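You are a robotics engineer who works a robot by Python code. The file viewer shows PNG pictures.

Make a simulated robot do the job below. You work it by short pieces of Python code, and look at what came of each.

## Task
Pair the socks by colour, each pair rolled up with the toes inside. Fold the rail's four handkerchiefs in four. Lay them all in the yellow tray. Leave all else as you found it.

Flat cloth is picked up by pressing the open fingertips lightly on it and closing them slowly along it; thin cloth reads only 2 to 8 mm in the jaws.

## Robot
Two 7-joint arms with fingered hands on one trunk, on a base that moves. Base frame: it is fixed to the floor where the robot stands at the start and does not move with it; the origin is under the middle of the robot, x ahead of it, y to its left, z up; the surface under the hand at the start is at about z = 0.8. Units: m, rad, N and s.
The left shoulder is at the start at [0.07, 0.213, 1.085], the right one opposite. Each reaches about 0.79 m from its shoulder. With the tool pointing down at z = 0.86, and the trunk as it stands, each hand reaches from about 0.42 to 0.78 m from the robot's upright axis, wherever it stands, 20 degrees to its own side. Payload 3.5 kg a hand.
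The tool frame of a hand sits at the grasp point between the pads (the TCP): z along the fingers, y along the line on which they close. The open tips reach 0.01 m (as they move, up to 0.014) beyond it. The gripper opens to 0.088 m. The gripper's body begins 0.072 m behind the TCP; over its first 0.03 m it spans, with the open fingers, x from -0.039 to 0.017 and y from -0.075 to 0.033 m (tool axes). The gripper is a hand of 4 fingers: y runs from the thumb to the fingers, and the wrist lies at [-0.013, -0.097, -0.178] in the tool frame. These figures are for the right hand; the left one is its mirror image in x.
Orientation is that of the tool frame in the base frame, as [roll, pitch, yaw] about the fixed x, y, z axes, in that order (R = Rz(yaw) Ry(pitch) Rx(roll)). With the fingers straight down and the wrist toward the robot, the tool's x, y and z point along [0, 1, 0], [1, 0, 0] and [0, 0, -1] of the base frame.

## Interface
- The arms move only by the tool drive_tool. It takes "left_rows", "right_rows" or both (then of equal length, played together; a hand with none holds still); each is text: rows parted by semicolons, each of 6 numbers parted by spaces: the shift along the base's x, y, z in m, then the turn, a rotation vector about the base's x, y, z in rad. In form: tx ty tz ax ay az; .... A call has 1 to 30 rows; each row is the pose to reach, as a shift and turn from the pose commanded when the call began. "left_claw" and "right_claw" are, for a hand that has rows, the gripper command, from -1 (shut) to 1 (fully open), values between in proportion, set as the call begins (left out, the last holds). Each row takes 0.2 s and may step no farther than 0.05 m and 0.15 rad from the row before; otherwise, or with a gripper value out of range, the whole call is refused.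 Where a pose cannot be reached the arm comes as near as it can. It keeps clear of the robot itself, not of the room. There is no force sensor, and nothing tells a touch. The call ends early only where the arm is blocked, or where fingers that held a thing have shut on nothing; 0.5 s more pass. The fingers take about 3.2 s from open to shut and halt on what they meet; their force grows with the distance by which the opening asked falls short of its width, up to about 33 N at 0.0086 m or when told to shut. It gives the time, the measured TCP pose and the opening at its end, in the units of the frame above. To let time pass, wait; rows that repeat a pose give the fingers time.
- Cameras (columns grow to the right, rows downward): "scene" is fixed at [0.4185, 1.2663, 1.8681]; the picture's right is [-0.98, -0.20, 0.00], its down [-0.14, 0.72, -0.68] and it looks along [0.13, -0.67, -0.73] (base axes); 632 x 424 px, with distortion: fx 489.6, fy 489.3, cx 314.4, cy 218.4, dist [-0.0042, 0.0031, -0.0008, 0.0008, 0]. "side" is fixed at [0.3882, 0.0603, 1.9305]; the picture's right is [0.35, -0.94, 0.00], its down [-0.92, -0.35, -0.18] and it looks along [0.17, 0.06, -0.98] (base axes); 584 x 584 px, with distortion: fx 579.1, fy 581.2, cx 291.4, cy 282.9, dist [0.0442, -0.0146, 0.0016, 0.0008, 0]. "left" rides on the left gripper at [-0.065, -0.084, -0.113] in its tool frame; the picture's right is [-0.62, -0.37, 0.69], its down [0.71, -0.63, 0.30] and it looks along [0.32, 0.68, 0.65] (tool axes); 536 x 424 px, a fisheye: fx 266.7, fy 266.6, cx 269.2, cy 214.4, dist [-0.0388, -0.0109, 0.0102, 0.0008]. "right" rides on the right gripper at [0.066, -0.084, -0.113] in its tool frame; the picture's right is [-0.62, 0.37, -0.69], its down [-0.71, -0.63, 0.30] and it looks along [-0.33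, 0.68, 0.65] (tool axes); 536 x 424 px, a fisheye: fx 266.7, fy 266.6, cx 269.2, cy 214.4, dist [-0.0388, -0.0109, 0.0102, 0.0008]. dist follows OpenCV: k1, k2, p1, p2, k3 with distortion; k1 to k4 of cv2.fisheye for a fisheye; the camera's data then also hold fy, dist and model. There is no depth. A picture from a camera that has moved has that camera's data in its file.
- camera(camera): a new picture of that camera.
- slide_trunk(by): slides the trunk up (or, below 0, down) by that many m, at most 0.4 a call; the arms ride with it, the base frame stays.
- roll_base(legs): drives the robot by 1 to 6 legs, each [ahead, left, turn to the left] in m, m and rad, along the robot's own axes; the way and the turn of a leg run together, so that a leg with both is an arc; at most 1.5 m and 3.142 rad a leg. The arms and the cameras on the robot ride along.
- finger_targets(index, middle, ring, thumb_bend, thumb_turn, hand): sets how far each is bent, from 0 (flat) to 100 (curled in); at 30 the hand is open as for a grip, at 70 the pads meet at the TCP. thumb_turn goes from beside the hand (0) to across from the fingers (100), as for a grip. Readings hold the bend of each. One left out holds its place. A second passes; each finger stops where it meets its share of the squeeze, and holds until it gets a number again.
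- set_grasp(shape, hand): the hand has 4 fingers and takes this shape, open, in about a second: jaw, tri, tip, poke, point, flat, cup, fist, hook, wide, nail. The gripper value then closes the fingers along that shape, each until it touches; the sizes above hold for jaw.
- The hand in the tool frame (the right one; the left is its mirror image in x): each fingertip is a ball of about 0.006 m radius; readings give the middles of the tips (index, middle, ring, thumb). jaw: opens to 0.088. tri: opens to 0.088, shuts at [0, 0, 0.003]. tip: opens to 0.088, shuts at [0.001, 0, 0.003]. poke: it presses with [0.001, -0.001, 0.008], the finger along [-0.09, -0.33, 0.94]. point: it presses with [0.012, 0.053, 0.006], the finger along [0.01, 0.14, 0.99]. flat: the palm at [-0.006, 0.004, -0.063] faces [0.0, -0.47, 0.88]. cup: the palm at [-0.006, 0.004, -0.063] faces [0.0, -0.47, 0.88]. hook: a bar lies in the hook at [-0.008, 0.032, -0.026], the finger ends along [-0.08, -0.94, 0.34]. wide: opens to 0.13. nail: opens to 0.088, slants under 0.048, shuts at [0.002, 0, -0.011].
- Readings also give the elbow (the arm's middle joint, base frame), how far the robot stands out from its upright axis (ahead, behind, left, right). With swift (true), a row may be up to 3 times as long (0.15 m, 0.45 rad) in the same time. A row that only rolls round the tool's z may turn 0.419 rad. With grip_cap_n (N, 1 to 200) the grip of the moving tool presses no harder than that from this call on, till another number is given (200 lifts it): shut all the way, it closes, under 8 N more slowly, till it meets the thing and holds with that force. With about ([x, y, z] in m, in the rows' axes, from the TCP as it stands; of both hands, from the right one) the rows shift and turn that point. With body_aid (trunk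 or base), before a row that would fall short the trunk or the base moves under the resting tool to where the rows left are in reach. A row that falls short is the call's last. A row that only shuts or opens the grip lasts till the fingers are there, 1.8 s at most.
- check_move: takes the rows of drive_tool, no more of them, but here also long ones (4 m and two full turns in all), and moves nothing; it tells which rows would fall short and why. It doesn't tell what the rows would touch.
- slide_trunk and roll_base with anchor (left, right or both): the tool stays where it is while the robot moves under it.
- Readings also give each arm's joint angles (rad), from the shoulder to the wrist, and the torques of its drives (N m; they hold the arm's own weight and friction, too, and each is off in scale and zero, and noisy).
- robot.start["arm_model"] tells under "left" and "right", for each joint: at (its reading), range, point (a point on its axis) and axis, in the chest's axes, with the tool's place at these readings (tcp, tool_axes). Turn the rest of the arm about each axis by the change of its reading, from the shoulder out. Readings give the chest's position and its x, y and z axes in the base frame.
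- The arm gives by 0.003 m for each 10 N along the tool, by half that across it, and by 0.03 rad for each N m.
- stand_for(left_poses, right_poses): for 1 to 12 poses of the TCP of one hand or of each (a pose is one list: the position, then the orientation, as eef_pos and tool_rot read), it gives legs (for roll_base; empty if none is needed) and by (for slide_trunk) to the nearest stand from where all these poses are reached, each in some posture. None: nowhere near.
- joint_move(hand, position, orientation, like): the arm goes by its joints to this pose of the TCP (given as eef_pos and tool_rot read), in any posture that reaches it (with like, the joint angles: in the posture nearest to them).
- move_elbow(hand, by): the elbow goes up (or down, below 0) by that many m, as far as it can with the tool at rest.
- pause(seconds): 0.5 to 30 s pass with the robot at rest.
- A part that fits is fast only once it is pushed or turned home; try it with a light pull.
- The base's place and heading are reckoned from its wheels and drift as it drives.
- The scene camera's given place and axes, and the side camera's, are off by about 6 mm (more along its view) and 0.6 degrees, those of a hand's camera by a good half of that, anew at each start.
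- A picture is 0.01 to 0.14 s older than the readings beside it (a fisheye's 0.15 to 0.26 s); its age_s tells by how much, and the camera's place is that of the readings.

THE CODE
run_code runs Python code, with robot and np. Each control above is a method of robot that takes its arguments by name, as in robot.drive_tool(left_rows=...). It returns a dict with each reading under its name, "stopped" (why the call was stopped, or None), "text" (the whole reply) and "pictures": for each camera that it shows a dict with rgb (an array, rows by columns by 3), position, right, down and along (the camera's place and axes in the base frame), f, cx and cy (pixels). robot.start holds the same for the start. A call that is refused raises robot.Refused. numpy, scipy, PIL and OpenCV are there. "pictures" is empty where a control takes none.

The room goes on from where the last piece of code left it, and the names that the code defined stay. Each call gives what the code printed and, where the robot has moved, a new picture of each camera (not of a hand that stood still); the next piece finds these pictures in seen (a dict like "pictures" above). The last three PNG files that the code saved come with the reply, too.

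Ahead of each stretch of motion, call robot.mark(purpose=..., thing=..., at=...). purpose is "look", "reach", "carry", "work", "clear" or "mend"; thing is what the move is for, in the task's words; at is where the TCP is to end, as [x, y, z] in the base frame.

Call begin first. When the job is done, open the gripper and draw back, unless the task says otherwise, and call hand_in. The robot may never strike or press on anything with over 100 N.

Request:
begin()

```text
The code runs in /workdir/runs/start0.
clock: 0.0
left_eef_pos: [0.4698, 0.1915, 0.9837]
left_tool_rot: [3.133, 0.0, 1.573]
left_gripper_width: 0.0877
left_shape: jaw
left_bend: [30.0, 30.0, 30.0, 30.0, 97.0]
left_fingertips: [[-0.0054, 0.049, 0.0014], [0.0088, 0.0492, 0.0027], [0.0229, 0.0503, 0.0003], [-0.0008, -0.0502, 0.0014]]
left_joint angles: [2.66, 0.648, 0.744, 2.215, 0.93, 0.031, -0.157]
left_joint torques: [8.87, -3.65, 5.31, -2.88, -0.14, 0.61, 0.04]
left_elbow: [0.2031, 0.375, 1.295]
right_eef_pos: [0.4289, -0.187, 0.9553]
right_tool_rot: [-3.136, 0.009, 1.567]
right_gripper_width: 0.0877
right_shape: jaw
right_bend: [30.0, 30.0, 30.0, 30.0, 97.0]
right_fingertips: [[0.0052, 0.0489, 0.0015], [-0.0089, 0.0497, 0.0036], [-0.0227, 0.0503, -0.0007], [-0.0005, -0.0499, 0.0015]]
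right_joint angles: [2.95, 0.066, 0.129, 2.409, 0.15, 0.094, 0.052]
right_joint torques: [6.65, 0.15, -0.13, -3.52, 0.09, 0.49, 0.07]
right_elbow: [0.1552, -0.228, 1.369]
trunk travel left (down, up): [-0.649, 0.191]
robot x, y, heading: [-0.0027, 0.0014, -0.002]
stands out: [0.53, 0.26, 0.45, 0.28]
chest position: [0.0026, 0.0006, 1.0853]
chest axes: [[1.0, 0.0, -0.0024], [0.0, 1.0, -0.0004], [0.0024, 0.0004, 1.0]]
at 0 s; pictures: scene, right, left, side
```

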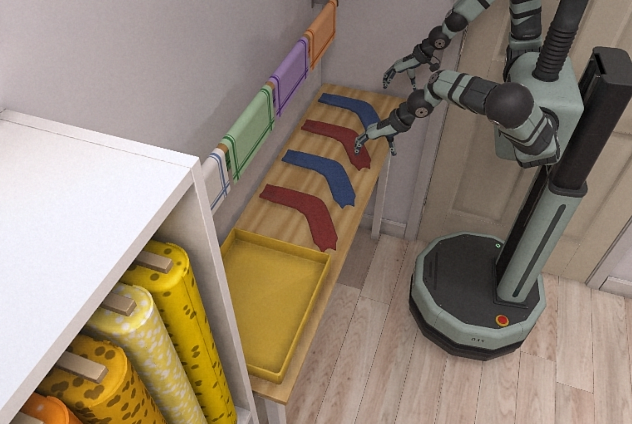

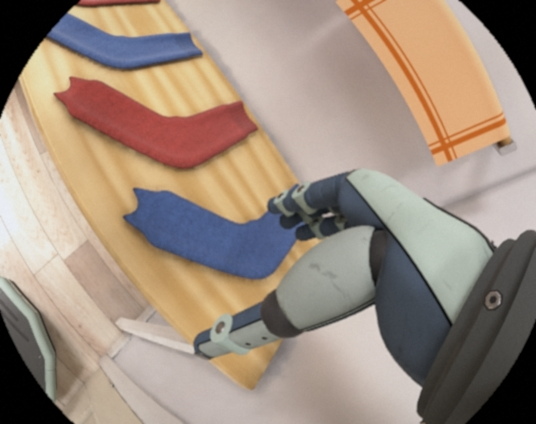

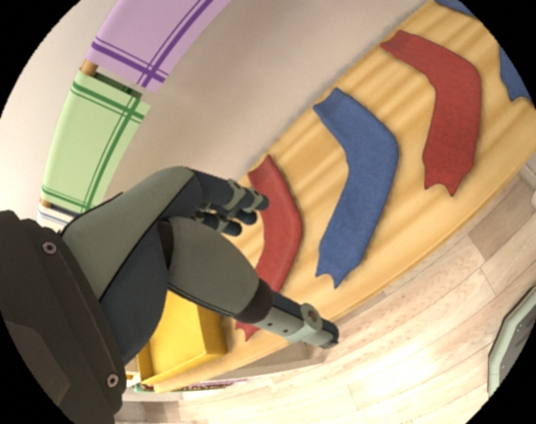

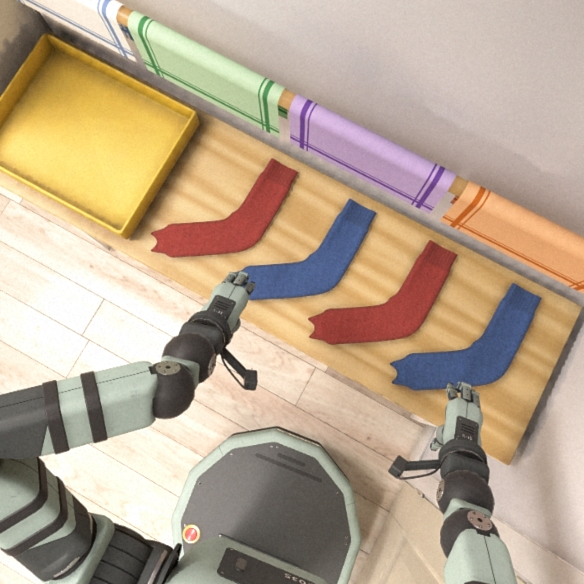

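```python
import numpy as np, cv2, json
from PIL import Image
S=robot.start
print(S.keys())
for k,v in S['pictures'].items():
    print(k,{a:(b if a!='rgb' else b.shape) for a,b in v.items()})
print(S['arm_model'])
def save(img,name,scale=1,crop=None):
    if crop is not None:
        x0,y0,x1,y1=crop; img=img[y0:y1,x0:x1]
    if scale!=1: img=cv2.resize(img,None,fx=scale,fy=scale,interpolation=cv2.INTER_CUBIC)
    Image.fromarray(img).save(name)
save(S['pictures']['side']['rgb'],'side.png',2)
save(S['pictures']['scene']['rgb'],'scene.png',3,(150,0,470,424))
```

```text
dict_keys(['stopped', 'text', 'clock', 'left_eef_pos', 'left_tool_rot', 'left_gripper_width', 'left_shape', 'left_bend', 'left_fingertips', 'left_joint angles', 'left_joint torques', 'left_elbow', 'right_eef_pos', 'right_tool_rot', 'right_gripper_width', 'right_shape', 'right_bend', 'right_fingertips', 'right_joint angles', 'right_joint torques', 'right_elbow', 'trunk travel left (down, up)', 'robot x, y, heading', 'stands out', 'chest position', 'chest axes', 'pictures', 'arm_model'])
scene {'position': array([0.4185, 1.2663, 1.8681]), 'right': array([-0.9807, -0.1958,  0.    ]), 'down': array([-0.1439,  0.7207, -0.6782]), 'along': array([ 0.1328, -0.6651, -0.7349]), 'f': 489.6, 'cx': 314.4, 'cy': 218.4, 'fy': 489.3, 'dist': array([-0.0042,  0.0031, -0.0008,  0.0008,  0.    ]), 'model': 'radial', 'age_s': 0.088, 'rgb': (424, 632, 3)}
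right {'position': array([ 0.3454, -0.1201,  1.0674]), 'right': array([ 0.3679, -0.6161,  0.6964]), 'down': array([-0.6354, -0.7134, -0.2955]), 'along': array([ 0.6789, -0.3339, -0.654 ]), 'f': 266.7, 'cx': 269.2, 'cy': 214.4, 'fy': 266.6, 'dist': array([-0.0388, -0.0109,  0.0102,  0.0008]), 'model': 'fisheye', 'age_s': 0.214, 'rgb': (424, 536, 3)}
left {'position': array([0.3857, 0.1265, 1.096 ]), 'right': array([-0.3624, -0.6187, -0.697 ]), 'down': array([-0.6271,  0.7151, -0.3088]), 'along': array([ 0.6895,  0.3252, -0.6471]), 'f': 266.7, 'cx': 269.2, 'cy': 214.4, 'fy': 266.6, 'dist': array([-0.0388, -0.0109,  0.0102,  0.0008]), 'model': 'fisheye', 'age_s': 0.233, 'rgb': (424, 536, 3)}
side {'position': array([0.3882, 0.0603, 1.9305]), 'right': array([ 0.3539, -0.9353,  0.    ]), 'down': array([-0.9203, -0.3483, -0.178 ]), 'along': array([ 0.1665,  0.063 , -0.984 ]), 'f': 579.1, 'cx': 291.4, 'cy': 282.9, 'fy': 581.2, 'dist': array([ 0.0442, -0.0146,  0.0016,  0.0008,  0.    ]), 'model': 'radial', 'age_s': 0.051, 'rgb': (584, 584, 3)}
{'left': {'at': [2.65953, 0.64682, 0.74351, 2.21552, 0.93044, 0.03176, -0.1576], 'range': [[-1.15192, 2.96706], [-0.40143, 2.56563], [-2.56563, 2.56563], [0.03491, 2.51327], [-1.46608, 1.46608], [-2.00713, 2.00713], [-3.00197, 3.00197]], 'point': [[0.0674, 0.1449, 0.0004], [0.0674, 0.2124, 0.0004], [0.1, 0.2658, 0.0631], [0.2004, 0.3746, 0.21], [0.3235, 0.2032, 0.1363], [0.366, 0.203, 0.0778], [0.3996, 0.2031, 0.0343]], 'axis': [[0.0, -1.0, -0.0004], [-0.8871, -0.0002, 0.4615], [-0.3683, -0.6024, -0.7082], [0.3957, 0.5877, -0.7057], [0.8, 0.1569, 0.5792], [0.1254, -0.9876, 0.0944], [-0.6119, -0.0021, 0.7909]], 'slides': [False, False, False, False, False, False, False], 'tcp': [0.4651, 0.1908, -0.0988], 'tool_axes': [[-0.0012, 1.0, 0.0017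], [0.9999, 0.0012, 0.0127], [0.0127, 0.0017, -0.9999]]}, 'right': {'at': [2.94873, 0.06545, 0.12985, 2.40821, 0.1501, 0.0939, 0.05149], 'range': [[-1.15192, 2.96706], [-0.40143, 2.56563], [-2.56563, 2.56563], [0.03491, 2.51327], [-1.46608, 1.46608], [-2.00713, 2.00713], [-3.00197, 3.00197]], 'point': [[0.0674, -0.1459, 0.0003], [0.0674, -0.2134, 0.0002], [0.0841, -0.2192, 0.087], [0.1514, -0.229, 0.2842], [0.2895, -0.1975, 0.1114], [0.3274, -0.1985, 0.0498], [0.3605, -0.199, 0.0059]], 'axis': [[0.0, -1.0, -0.0004], [0.9819, 0.0001, -0.1893], [0.1889, -0.0659, 0.9798], [-0.1149, 0.9894, 0.0887], [-0.8509, -0.052, -0.5227], [0.037, -0.9985, 0.0391], [0.6014, -0.009, -0.7989]], 'slides': [False, False, False, False, False, False, False], 'tcp': [0.4243, -0.1878, -0.1282], 'tool_axes': [[0.0041, 1.0, -0.0081], [1.0, -0.0041, -0.0005], [-0.0005, -0.0081, -1.0]]}}
at 0 s; pictures: side.png, scene.png
```

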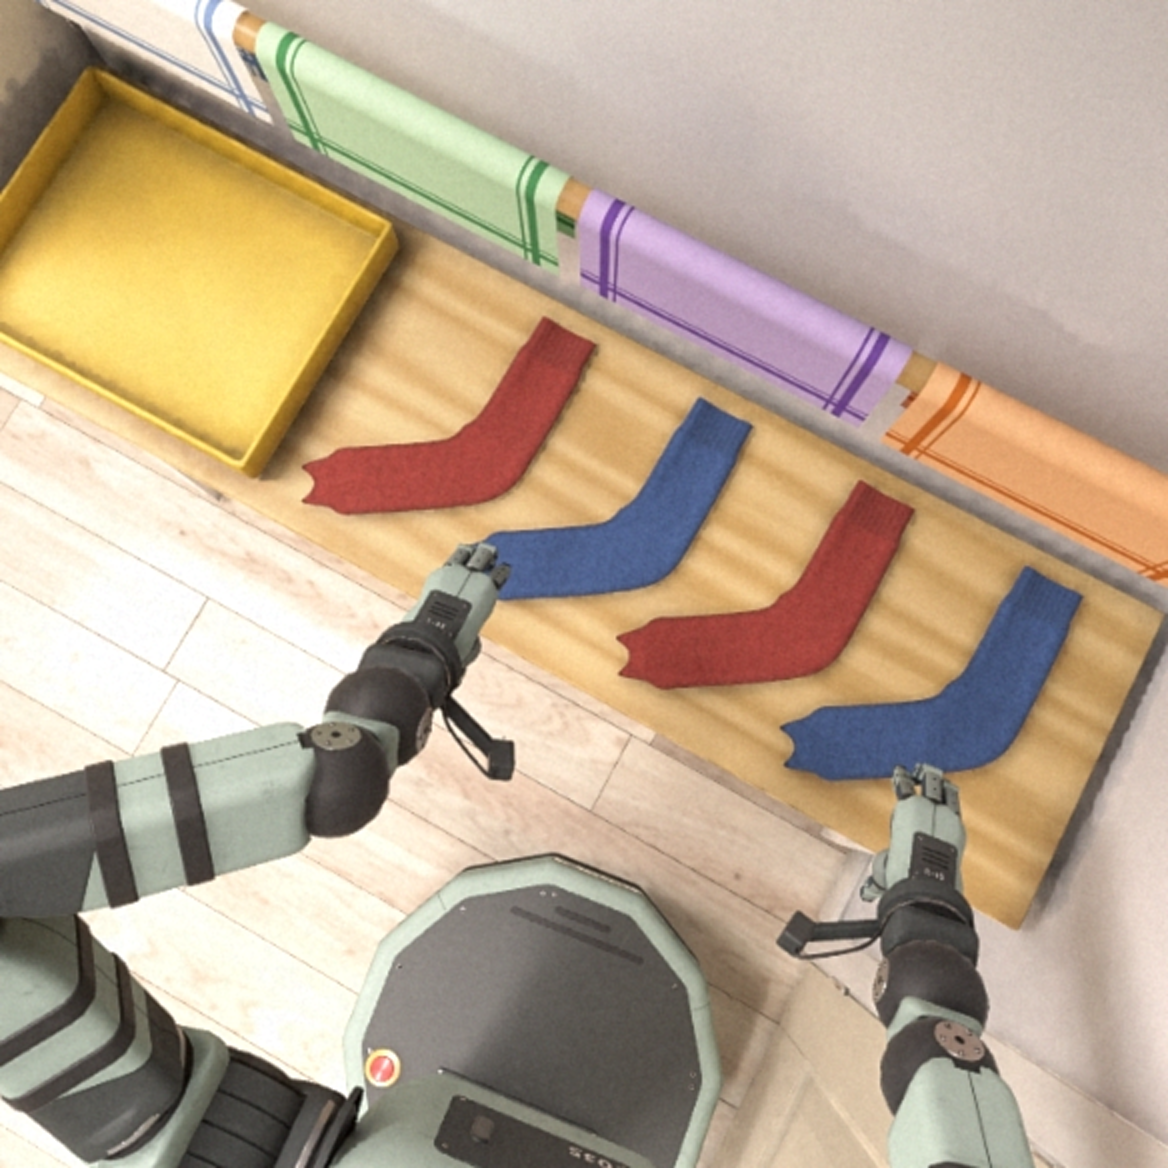

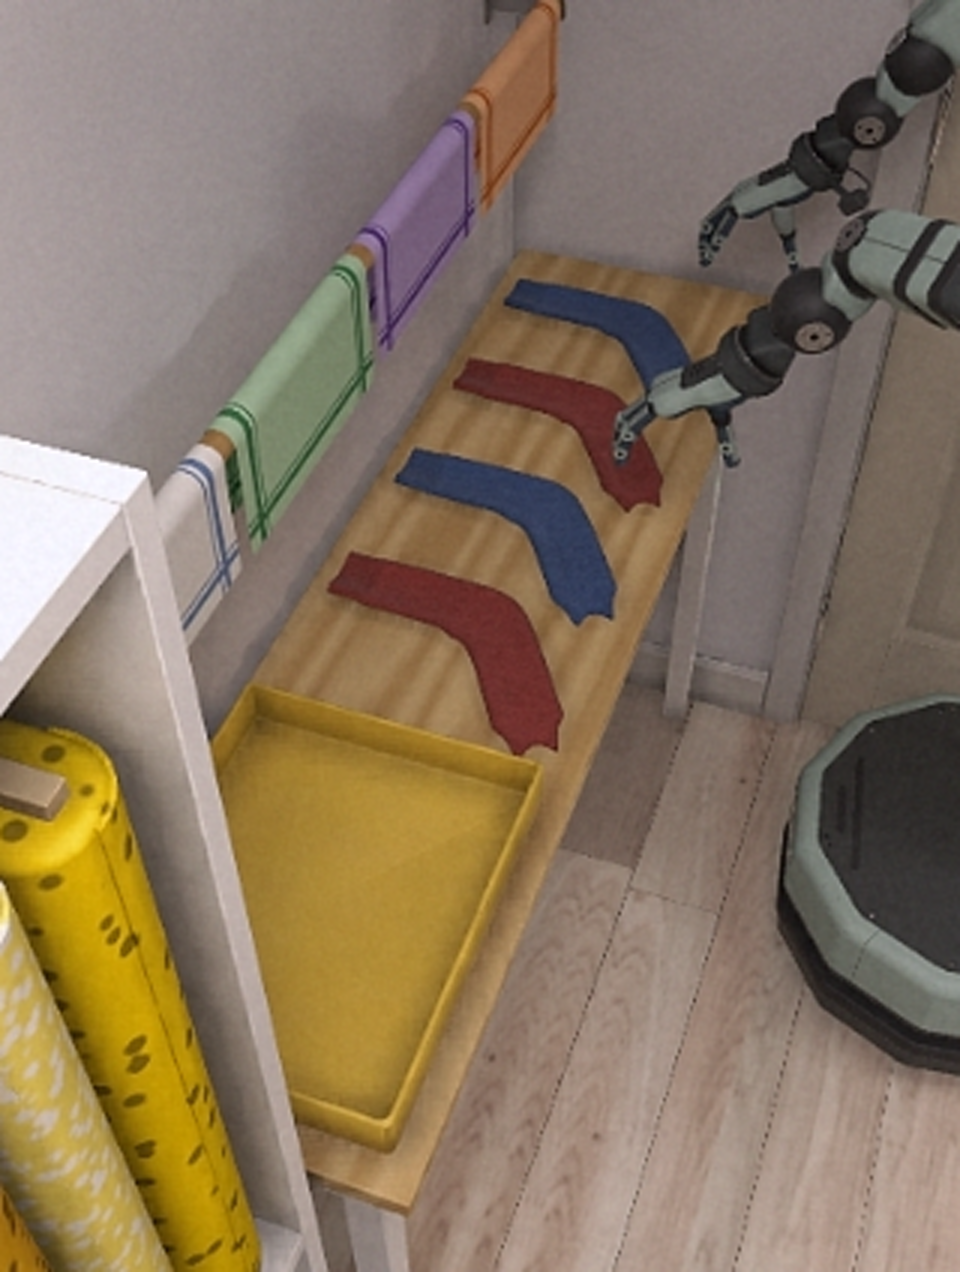

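```python
from scipy.spatial.transform import Rotation as Rot
from scipy.optimize import least_squares
def K(c): return np.array([[c['f'],0,c['cx']],[0,c['fy'],c['cy']],[0,0,1.]])
def Rc(c):
    R=np.array([c['right'],c['down'],c['along']],float); u,s,vt=np.linalg.svd(R); return u@vt
def ray(c,uv):
    p=np.array(uv,float).reshape(-1,1,2)
    if c['model']=='fisheye': n=cv2.fisheye.undistortPoints(p,K(c),np.array(c['dist'],float))
    else: n=cv2.undistortPoints(p,K(c),np.array(c['dist'],float))
    n=n.reshape(-1,2); d=np.c_[n,np.ones(len(n))]@Rc(c)
    d/=np.linalg.norm(d,axis=1)[:,None]
    return d
def proj(c,P):
    P=np.array(P,float).reshape(-1,3); X=(P-c['position'])@Rc(c).T
    if c['model']=='fisheye':
        r=np.hypot(X[:,0],X[:,1]); th=np.arctan2(r,X[:,2]); k=c['dist']
        td=th*(1+k[0]*th**2+k[1]*th**4+k[2]*th**6+k[3]*th**8); s=td/np.maximum(r,1e-9)
        return np.c_[c['f']*X[:,0]*s+c['cx'],c['fy']*X[:,1]*s+c['cy']]
    x=X[:,0]/X[:,2];y=X[:,1]/X[:,2];k=c['dist'];r2=x*x+y*y
    g=1+k[0]*r2+k[1]*r2*r2+k[4]*r2**3
    xd=x*g+2*k[2]*x*y+k[3]*(r2+2*x*x); yd=y*g+k[2]*(r2+2*y*y)+2*k[3]*x*y
    return np.c_[c['f']*xd+c['cx'],c['fy']*yd+c['cy']]
def onz(c,uv,z):
    d=ray(c,uv); t=(z-c['position'][2])/d[:,2]; return c['position']+d*t[:,None]
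def tri(obs):
    A=np.zeros((3,3));b=np.zeros(3);L=[]
    for c,uv in obs:
        d=ray(c,uv)[0];M=np.eye(3)-np.outer(d,d);A+=M;b+=M@c['position'];L.append((M,c['position']))
    p=np.linalg.solve(A,b); return p,[round(float(np.linalg.norm(M@(p-o))),4) for M,o in L]
np.set_printoptions(precision=4,suppress=True,linewidth=160)
P0=S['pictures']; sd=P0['side']; sc=P0['scene']
def s2(u,v): return ((u+.5)/2-.5,(v+.5)/2-.5)
def c3(u,v): return ((u+.5)/3-.5+150,(v+.5)/3-.5)
pairs={'r1cuffL':((544,316),(329,587)),'r1cuffR':((597,345),(350,552)),'r1toeA':((302,466),(521,756)),'r1toeB':((303,501),(558,749)),
'b1cuffL':((700,397),(395,479)),'b1cuffR':((753,426),(414,449)),
'r2cuffL':((861,480),(454,385)),'r2cuffR':((915,509),(470,359)),'r2toeA':((616,638),(628,512)),'r2toeB':((619,675),(661,504)),
'b2cuffL':((1027,566),(504,304)),'b2cuffR':((1083,596),(519,280)),
'trayFR':((391,222),(251,686)),'trayNR':((244,467),(541,765)),'benchFR':((1165,612),(520,251)),
'greenBL':((318,153),(257,552)),'greenBR':((556,270),(369,388)),'purBL':((582,283),(384,351)),'purBR':((866,424),(472,228)),'orBL':((886,443),(486,212)),
'rail_wg':((248,32),(218,442)),'rail_gp':((574,198),(360,255)),'rail_po':((917,372),(470,108))}
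for k,(a,b) in pairs.items():
    p,e=tri([(sd,s2(*a)),(sc,c3(*b))]); print(k,p,e)
save(P0['left']['rgb'],'l.png',2);save(P0['right']['rgb'],'r.png',2)
```

```text
r1cuffL [0.7952 0.2586 0.8237] [0.0051, 0.0051]
r1cuffR [0.7889 0.1987 0.8176] [0.0041, 0.0041]
r1toeA [0.5666 0.4288 0.8136] [0.0061, 0.0061]
r1toeB [0.5344 0.414  0.8135] [0.0059, 0.0059]
b1cuffL [0.7703 0.083  0.8241] [0.0056, 0.0056]
b1cuffR [0.7629 0.0237 0.8193] [0.0051, 0.0051]
r2cuffL [ 0.7443 -0.0926  0.8255] [0.007, 0.007]
r2cuffR [ 0.7372 -0.1515  0.8212] [0.0064, 0.0064]
r2toeA [0.5159 0.0775 0.8149] [0.0065, 0.0065]
r2toeB [0.4828 0.0624 0.8188] [0.0069, 0.0069]
b2cuffL [ 0.7195 -0.2679  0.8243] [0.0074, 0.0074]
b2cuffR [ 0.7112 -0.3264  0.8225] [0.0071, 0.0071]
trayFR [0.8197 0.4294 0.8564] [0.0058, 0.0058]
trayNR [0.5408 0.467  0.8532] [0.0048, 0.0048]
benchFR [ 0.7254 -0.4057  0.8147] [0.0079, 0.0079]
greenBL [0.7821 0.4442 1.0442] [0.0018, 0.0018]
greenBR [0.7487 0.2224 1.0527] [0.0059, 0.0059]
purBL [0.7385 0.1955 1.0749] [0.0041, 0.0041]
purBR [ 0.711  -0.0496  1.0603] [0.0068, 0.0068]
orBL [ 0.6993 -0.0675  1.0692] [0.0062, 0.0062]
rail_wg [0.789  0.4683 1.1775] [0.0028, 0.0028]
rail_gp [0.7511 0.2061 1.1797] [0.0043, 0.0043]
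rail_po [ 0.7108 -0.054   1.187 ] [0.0051, 0.0051]
at 0 s; pictures: l.png, r.png
```

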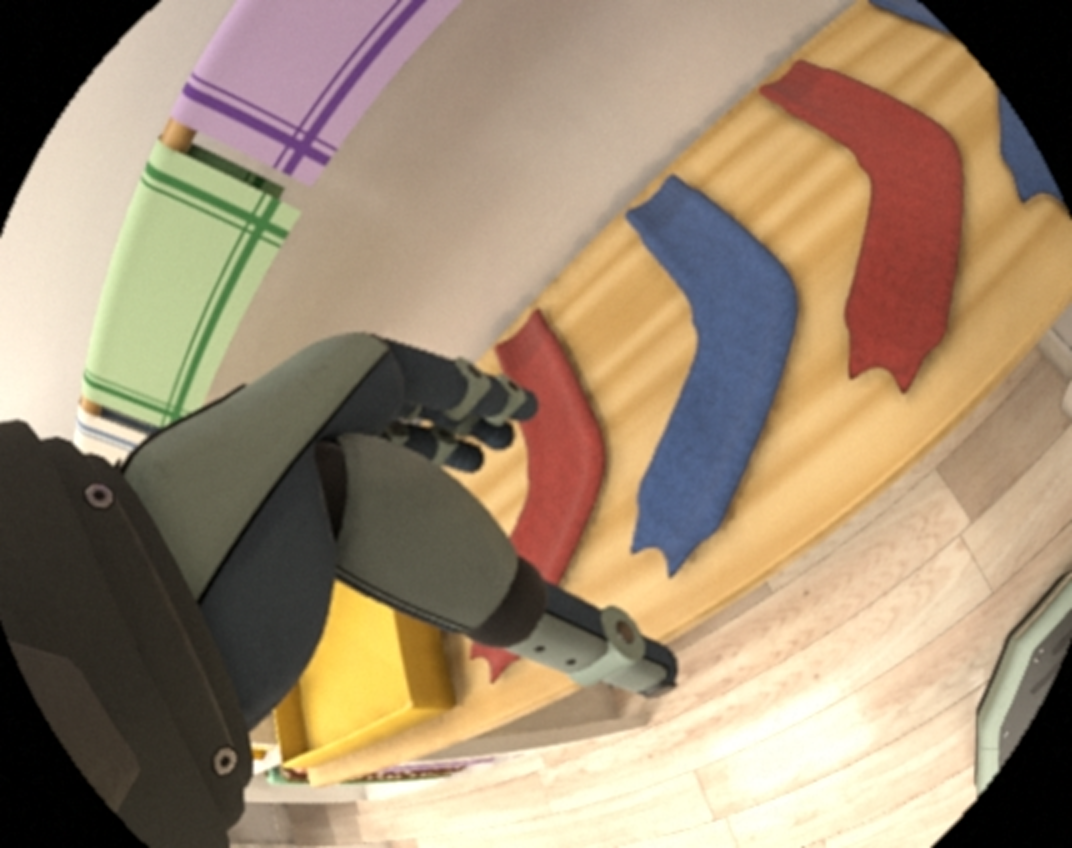

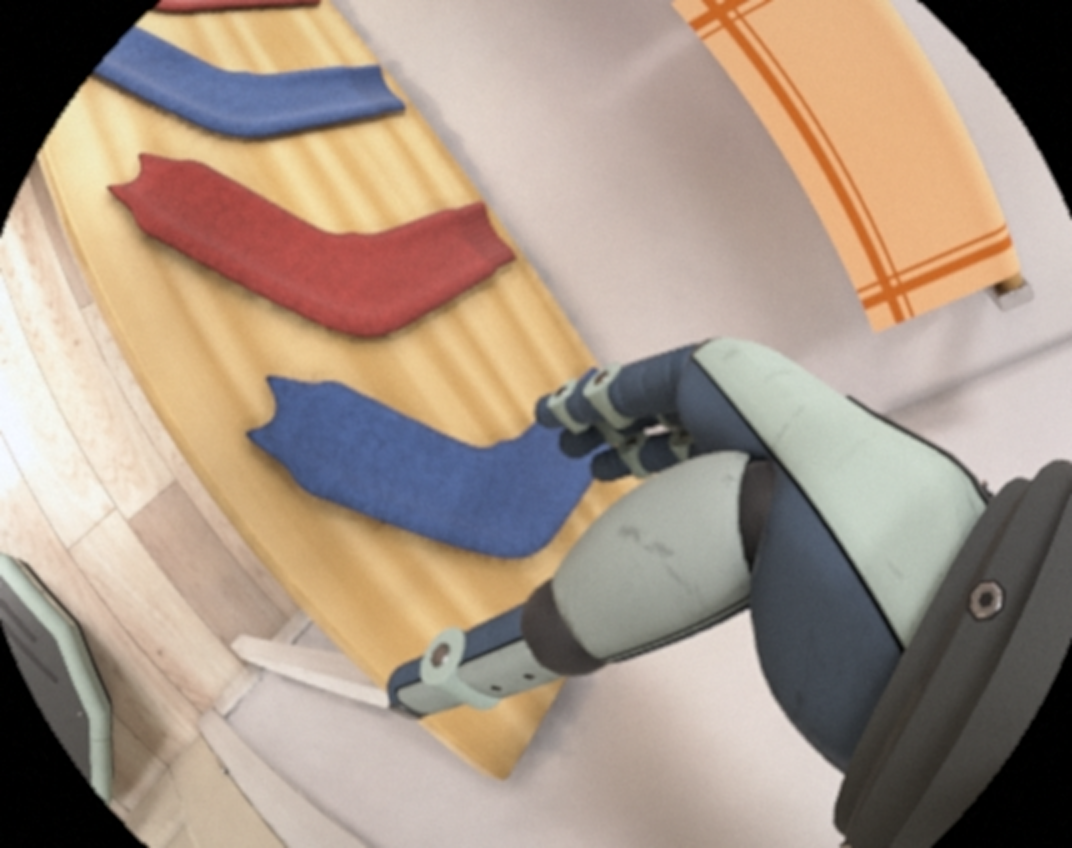

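```python
obs={
'r1cuffL':{'side':(544,316),'scene':(329,587),'left':(496,347)},
'r1cuffR':{'side':(597,345),'scene':(350,552),'left':(538,309)},
'r1toeA':{'side':(302,466),'scene':(521,756),'left':(471,656)},
'r1toeB':{'side':(303,501),'scene':(558,749),'left':(494,682)},
'b1cuffL':{'side':(700,397),'scene':(395,479),'left':(626,214),'right':(381,66)},
'b1cuffR':{'side':(753,426),'scene':(414,449),'left':(674,175),'right':(405,108)},
'b1toeA':{'scene':(580,626),'left':(632,551)},
'b1toeB':{'scene':(614,618),'left':(672,576)},
'r2cuffL':{'side':(861,480),'scene':(454,385),'left':(760,90),'right':(484,203)},
'r2cuffR':{'side':(915,509),'scene':(470,359),'left':(802,60),'right':(515,258)},
'r2toeA':{'side':(616,638),'scene':(628,512),'left':(851,378),'right':(140,154)},
'r2toeB':{'side':(619,675),'scene':(661,504),'left':(905,393),'right':(108,188)},
'b2cuffL':{'side':(1027,566),'scene':(504,304)},
'b2cuffR':{'side':(1083,596),'scene':(519,280)},
'b2toeA':{'side':(781,728),'left':(1024,202),'right':(268,376)},
'b2toeB':{'side':(785,766),'right':(247,433)},
'trayFR':{'side':(391,222),'scene':(251,686)},
'trayNR':{'side':(244,467),'scene':(541,765),'left':(413,706)},
'benchFR':{'side':(1165,612),'scene':(520,251)},
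'benchNR':{'side':(1018,930),'right':(505,779)},
'greenBR':{'side':(556,270),'scene':(369,388),'left':(301,210)},
'purBL':{'side':(582,283),'scene':(384,351),'left':(312,185)},
'orBL':{'side':(886,443),'scene':(486,212)},
'orBR':{'scene':(557,92),'right':(874,332)},
'rail_wg':{'side':(248,32),'scene':(218,442),'left':(90,405)},
'rail_gp':{'side':(574,198),'scene':(360,255),'left':(177,135)},
'rail_po':{'side':(917,372),'scene':(470,108)}}
conv={'side':s2,'left':s2,'right':s2,'scene':c3}
names=['side','scene','left','right']
def adj(c,p):
    d=dict(c); R=Rc(c)@Rot.from_rotvec(p[3:6]).as_matrix().T
    d['right'],d['down'],d['along']=R; d['position']=np.array(c['position'])+p[:3]; return d
keys=list(obs)
X0=np.array([tri([(P0[n],conv[n](*uv)) for n,uv in obs[k].items()])[0] for k in keys])
flat=[i for i,k in enumerate(keys) if 'cuff' in k or 'toe' in k]
def res(x):
    cams={n:adj(P0[n],x[6*i:6*i+6]) for i,n in enumerate(names)}; X=x[24:].reshape(-1,3); r=[]
    for j,k in enumerate(keys):
        for n,uv in obs[k].items(): r+=list((proj(cams[n],X[j])[0]-conv[n](*uv))/0.7)
    for i,n in enumerate(names):
        s=1 if i<2 else .6
        r+=list(x[6*i:6*i+3]/(0.006*s))+list(x[6*i+3:6*i+6]/(0.008*s))
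    z=X[flat,2]; r+=list((z-z.mean())/0.002)
    return np.array(r)
sol=least_squares(res,np.r_[np.zeros(24),X0.ravel()],loss='soft_l1')
print(sol.cost, sol.x[:24].reshape(4,6))
X=sol.x[24:].reshape(-1,3)
cams={n:adj(P0[n],sol.x[6*i:6*i+6]) for i,n in enumerate(names)}
for j,k in enumerate(keys):
    print(k,X[j],{n:np.round(proj(cams[n],X[j])[0]-conv[n](*uv),1).tolist() for n,uv in obs[k].items()})
```

```text
49.201259125576996 [[-0.0067 -0.0008  0.001   0.0047  0.0019 -0.0011]
 [ 0.0061  0.0027 -0.0128 -0.0014  0.0047  0.0054]
 [-0.0042 -0.0002  0.0004  0.0042  0.0115 -0.0006]
 [ 0.0045 -0.0004  0.0012  0.0009  0.0004  0.0014]]
r1cuffL [0.7977 0.2645 0.8112] {'side': [0.4, -0.1], 'scene': [-0.5, -0.0], 'left': [0.4, 1.2]}
r1cuffR [0.7895 0.2059 0.8076] {'side': [-0.6, -0.7], 'scene': [0.3, -0.1], 'left': [0.8, -0.2]}
r1toeA [0.566  0.4359 0.8068] {'side': [0.2, 0.0], 'scene': [-0.2, -0.1], 'left': [-0.1, 0.3]}
r1toeB [0.5331 0.4211 0.8068] {'side': [0.0, 0.1], 'scene': [0.2, 0.1], 'left': [-0.2, -0.1]}
b1cuffL [0.7739 0.0857 0.8106] {'side': [1.0, -0.4], 'scene': [-0.3, -0.4], 'left': [0.4, 0.5], 'right': [-1.3, -0.0]}
b1cuffR [0.7642 0.0283 0.8068] {'side': [-0.5, -0.4], 'scene': [0.4, -0.1], 'left': [0.2, -0.0], 'right': [0.3, 0.0]}
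b1toeA [0.5408 0.2582 0.8062] {'scene': [-0.3, -0.8], 'left': [-0.0, 0.2]}
b1toeB [0.5076 0.2436 0.8067] {'scene': [0.2, -0.1], 'left': [-0.1, -0.0]}
r2cuffL [ 0.7483 -0.092   0.8103] {'side': [0.5, -0.2], 'scene': [-0.4, -0.4], 'left': [0.1, 0.2], 'right': [-1.4, 0.1]}
r2cuffR [ 0.7393 -0.1499  0.8064] {'side': [-0.4, -0.0], 'scene': [0.3, -0.1], 'left': [-0.4, -0.1], 'right': [0.1, 0.3]}
r2toeA [0.5152 0.0811 0.8048] {'side': [0.4, 0.0], 'scene': [0.5, -0.1], 'left': [-0.0, 0.1], 'right': [0.1, -0.3]}
r2toeB [0.4819 0.0661 0.8067] {'side': [0.2, 0.2], 'scene': [0.5, 0.5], 'left': [-0.0, -0.0], 'right': [0.2, -0.2]}
b2cuffL [ 0.723  -0.2693  0.8072] {'side': [-0.0, 0.0], 'scene': [-0.0, -0.1]}
b2cuffR [ 0.714  -0.328   0.8067] {'side': [-0.0, -0.1], 'scene': [0.3, -0.3]}
b2toeA [ 0.4892 -0.0957  0.8065] {'side': [-0.4, 0.1], 'left': [-0.2, -0.4], 'right': [-0.1, 0.1]}
b2toeB [ 0.4569 -0.1103  0.8074] {'side': [-0.5, -0.1], 'right': [0.2, 0.1]}
trayFR [0.8212 0.4377 0.8469] {'side': [-0.2, 0.6], 'scene': [-1.1, -0.3]}
trayNR [0.5379 0.4757 0.8506] {'side': [-1.2, -0.3], 'scene': [1.1, -0.3], 'left': [0.5, -0.7]}
benchFR [ 0.7296 -0.4098  0.7959] {'side': [-0.0, 0.0], 'scene': [-0.1, -0.0]}
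benchNR [ 0.3924 -0.3602  0.8027] {'side': [-0.0, 0.6], 'right': [0.0, -0.4]}
greenBR [0.7502 0.226  1.0472] {'side': [0.6, -0.1], 'scene': [0.1, -2.8], 'left': [0.0, 3.6]}
purBL [0.7435 0.2011 1.0544] {'side': [0.5, 0.3], 'scene': [-0.3, 2.3], 'left': [-0.5, -0.1]}
orBL [ 0.7035 -0.0674  1.0529] {'side': [0.0, -0.0], 'scene': [0.1, 0.0]}
orBR [ 0.6727 -0.3094  1.0502] {'scene': [-0.3, 5.1], 'right': [0.4, 0.0]}
rail_wg [0.7917 0.4792 1.1652] {'side': [-0.1, 0.4], 'scene': [-0.3, 1.3], 'left': [-0.7, -1.9]}
rail_gp [0.7564 0.2124 1.1629] {'side': [-0.2, 0.1], 'scene': [-0.4, 1.2], 'left': [-0.2, -0.6]}
rail_po [ 0.7158 -0.0545  1.1702] {'side': [0.1, -0.2], 'scene': [0.4, 0.2]}
at 0 s; pictures: none, as the robot has not moved
```

```python
CAL={n:sol.x[6*i:6*i+6].copy() for i,n in enumerate(names)}
TH=np.arctan2(-(X[0,0]-X[12,0]),X[0,1]-X[12,1]); print(np.degrees(TH))
TH=np.radians(-8.1)
U=np.array([np.cos(TH),np.sin(TH),0]);V=np.array([-np.sin(TH),np.cos(TH),0]);Z=np.array([0,0,1.])
RB=np.c_[U,V,Z]
def B(u,v,z): return u*U+v*V+z*Z
def toB(p): return np.array(p)@RB
ZT=0.803
def cal(c,n):
    return adj(c,CAL[n]) if n in('side','scene') else c
def rect(c,z=ZT,ur=(0.38,0.86),vr=(-0.36,1.02),s=1000,grid=0.05):
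    us=np.arange(ur[1],ur[0],-1/s); vs=np.arange(vr[1],vr[0],-1/s)
    vv,uu=np.meshgrid(vs,us); P=uu[...,None]*U+vv[...,None]*V+z*Z
    q=proj(c,P.reshape(-1,3)).reshape(len(us),len(vs),2).astype(np.float32)
    im=cv2.remap(c['rgb'],q[...,0],q[...,1],cv2.INTER_CUBIC)
    if grid:
        ov=im.copy()
        for u in np.arange(np.ceil(ur[0]/grid)*grid,ur[1],grid):
            y=int(round((ur[1]-u)*s)); cv2.line(ov,(0,y),(im.shape[1],y),(0,0,0),1)
        for v in np.arange(np.ceil(vr[0]/grid)*grid,vr[1],grid):
            x=int(round((vr[1]-v)*s)); cv2.line(ov,(x,0),(x,im.shape[0]),(0,0,0),1)
        im=cv2.addWeighted(im,.75,ov,.25,0)
        for u in np.arange(np.ceil(ur[0]/grid)*grid,ur[1],grid):
            y=int(round((ur[1]-u)*s)); cv2.putText(im,'%.2f'%u,(2,y-2),0,.4,(0,0,0),1)
        for v in np.arange(np.ceil(vr[0]/grid)*grid,vr[1],grid):
            x=int(round((vr[1]-v)*s)); cv2.putText(im,'%.2f'%v,(x+2,12),0,.4,(0,0,0),1)
    return im
save(rect(cams['side']),'top.png')
save(rect(cams['scene']),'top2.png')
for j,k in enumerate(keys): print(k,toB(X[j]))
def rectv(c,u=0.72,zr=(0.98,1.25),vr=(-0.3,0.9),s=1200):
    zs=np.arange(zr[1],zr[0],-1/s); vs=np.arange(vr[1],vr[0],-1/s)
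    vv,zz=np.meshgrid(vs,zs); P=u*U+vv[...,None]*V+zz[...,None]*Z
    q=proj(c,P.reshape(-1,3)).reshape(len(zs),len(vs),2).astype(np.float32)
    im=cv2.remap(c['rgb'],q[...,0],q[...,1],cv2.INTER_CUBIC)
    ov=im.copy();grid=.05
    for z in np.arange(np.ceil(zr[0]/grid)*grid,zr[1],grid):
        y=int(round((zr[1]-z)*s)); cv2.line(ov,(0,y),(im.shape[1],y),(0,0,0),1); cv2.putText(im,'%.2f'%z,(2,y-2),0,.4,(0,0,0),1)
    for v in np.arange(np.ceil(vr[0]/grid)*grid,vr[1],grid):
        x=int(round((vr[1]-v)*s)); cv2.line(ov,(x,0),(x,im.shape[0]),(0,0,0),1); cv2.putText(im,'%.2f'%v,(x+2,12),0,.4,(0,0,0),1)
    return cv2.addWeighted(im,.75,ov,.25,0)
save(np.vstack([rectv(cams[n],0.709) for n in names]),'rail.png')
```

```text
-7.967641716629297
r1cuffL [0.7524 0.3743 0.8112]
r1cuffR [0.7527 0.3151 0.8076]
r1toeA [0.4989 0.5113 0.8068]
r1toeB [0.4684 0.492  0.8068]
b1cuffL [0.7541 0.1939 0.8106]
b1cuffR [0.7526 0.1357 0.8068]
b1toeA [0.4991 0.3319 0.8062]
b1toeB [0.4682 0.3126 0.8067]
r2cuffL [0.7538 0.0144 0.8103]
r2cuffR [ 0.753  -0.0442  0.8064]
r2toeA [0.4987 0.1529 0.8048]
r2toeB [0.4678 0.1333 0.8067]
b2cuffL [ 0.7537 -0.1648  0.8072]
b2cuffR [ 0.7531 -0.2241  0.8067]
b2toeA [ 0.4978 -0.0258  0.8065]
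b2toeB [ 0.4679 -0.0448  0.8074]
trayFR [0.7513 0.549  0.8469]
trayNR [0.4655 0.5468 0.8506]
benchFR [ 0.7801 -0.3029  0.7959]
benchNR [ 0.4393 -0.3013  0.8027]
greenBR [0.7109 0.3295 1.0472]
purBL [0.7078 0.3039 1.0544]
orBL [0.706  0.0324 1.0529]
orBR [ 0.7096 -0.2116  1.0502]
rail_wg [0.7162 0.586  1.1652]
rail_gp [0.719  0.3169 1.1629]
rail_po [0.7163 0.0469 1.1702]
at 0 s; pictures: top.png, top2.png, rail.png
```

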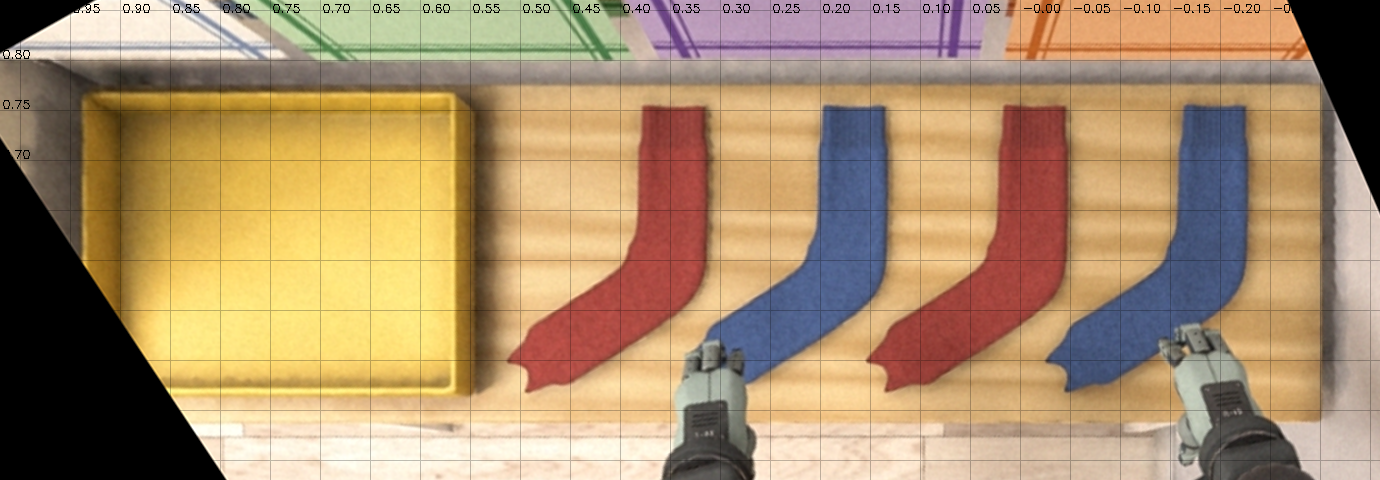

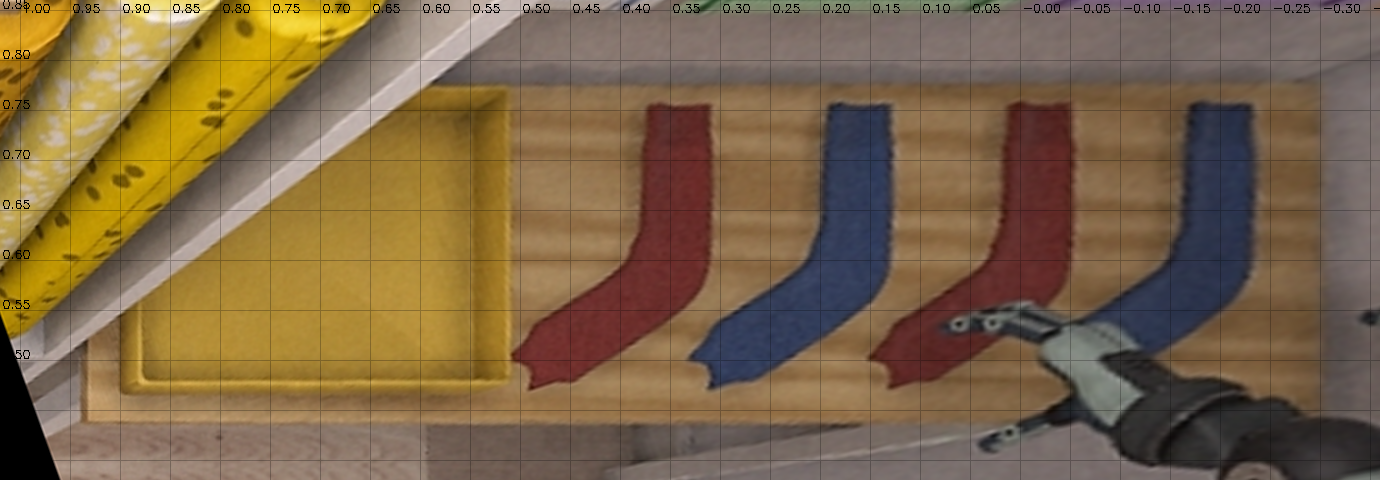

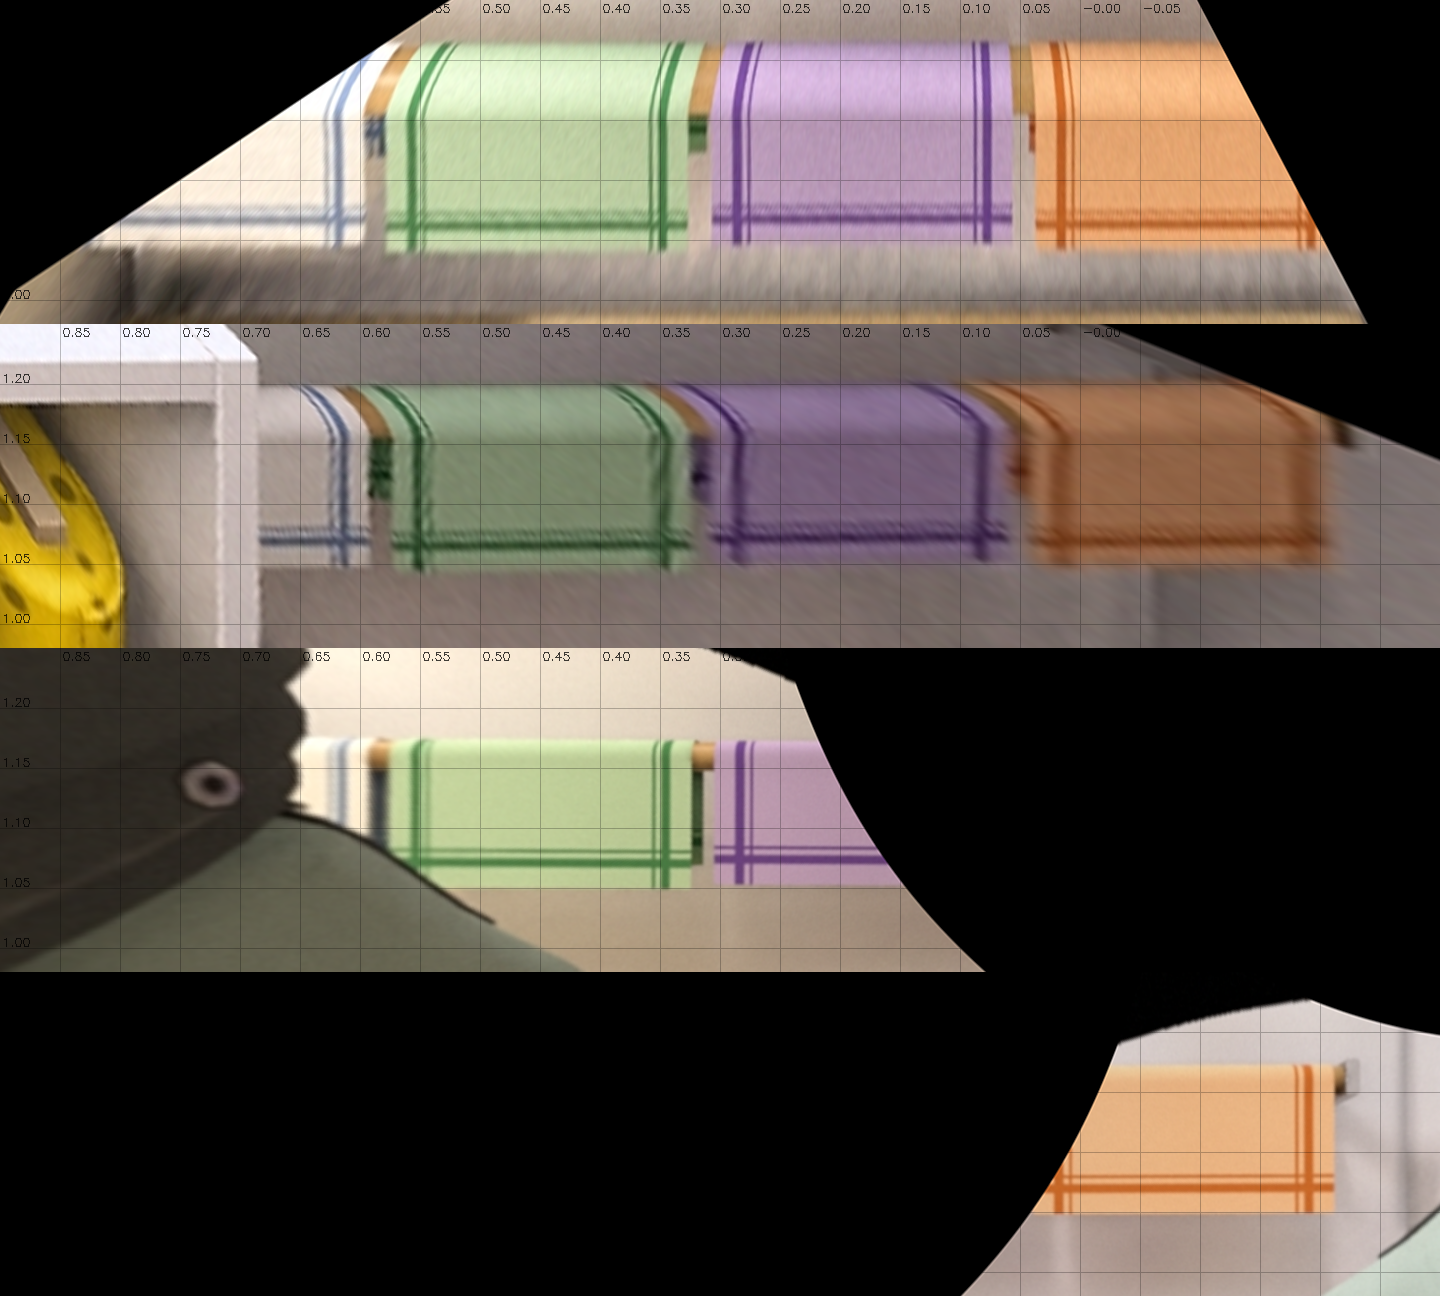

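```python
import time
def az(c,uv):
    d=toB(ray(c,uv)[0]); o=toB(c['position']); return o[:2],d[:2]/np.linalg.norm(d[:2])
def inter(a,b):
    t=np.linalg.solve(np.c_[a[1],-b[1]],b[0]-a[0]); return a[0]+t[0]*a[1]
print('room corner',inter(az(cams['scene'],c3(514,200)),az(cams['right'],s2(980,376))))
# floor points
for n,uv in [('skirting side wall',(392,236)),('door bottom',(600,283)),('door bottom2',(430,243))]:
    print(n,toB(onz(cams['scene'],uv,0.0)[0]))
# shelf: front edge of near side panel
print('shelf az',az(cams['scene'],(198,158)),az(cams['scene'],(258,420)))
for z in (1.3,1.35,1.4,1.45,1.5): print(z,toB(onz(cams['scene'],[(198,157),(6,109),(0,424)],z)))
save(P0['scene']['rgb'],'a.png',2)
save(P0['side']['rgb'],'b.png',6,(0,0,150,130))
save(P0['left']['rgb'],'c.png',6,(100,330,280,424))
```

```text
room corner [ 0.7958 -0.3219]
skirting side wall [ 0.4059 -0.3196  0.    ]
door bottom [-0.5645 -0.3666  0.    ]
door bottom2 [ 0.2186 -0.339   0.    ]
shelf az (array([0.2416, 1.3162]), array([ 0.5972, -0.8021])) (array([0.2416, 1.3162]), array([ 0.5895, -0.8078]))
1.3 [[0.6519 0.7644 1.3   ]
 [1.0718 0.765  1.3   ]
 [0.6355 1.245  1.3   ]]
1.35 [[0.615  0.8141 1.35  ]
 [0.997  0.8146 1.35  ]
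 [0.6    1.2514 1.35  ]]
1.4 [[0.578  0.8638 1.4   ]
 [0.9223 0.8643 1.4   ]
 [0.5646 1.2578 1.4   ]]
1.45 [[0.5411 0.9135 1.45  ]
 [0.8475 0.9139 1.45  ]
 [0.5291 1.2642 1.45  ]]
1.5 [[0.5042 0.9632 1.5   ]
 [0.7728 0.9635 1.5   ]
 [0.4936 1.2706 1.5   ]]
at 0 s; pictures: a.png, b.png, c.png
```

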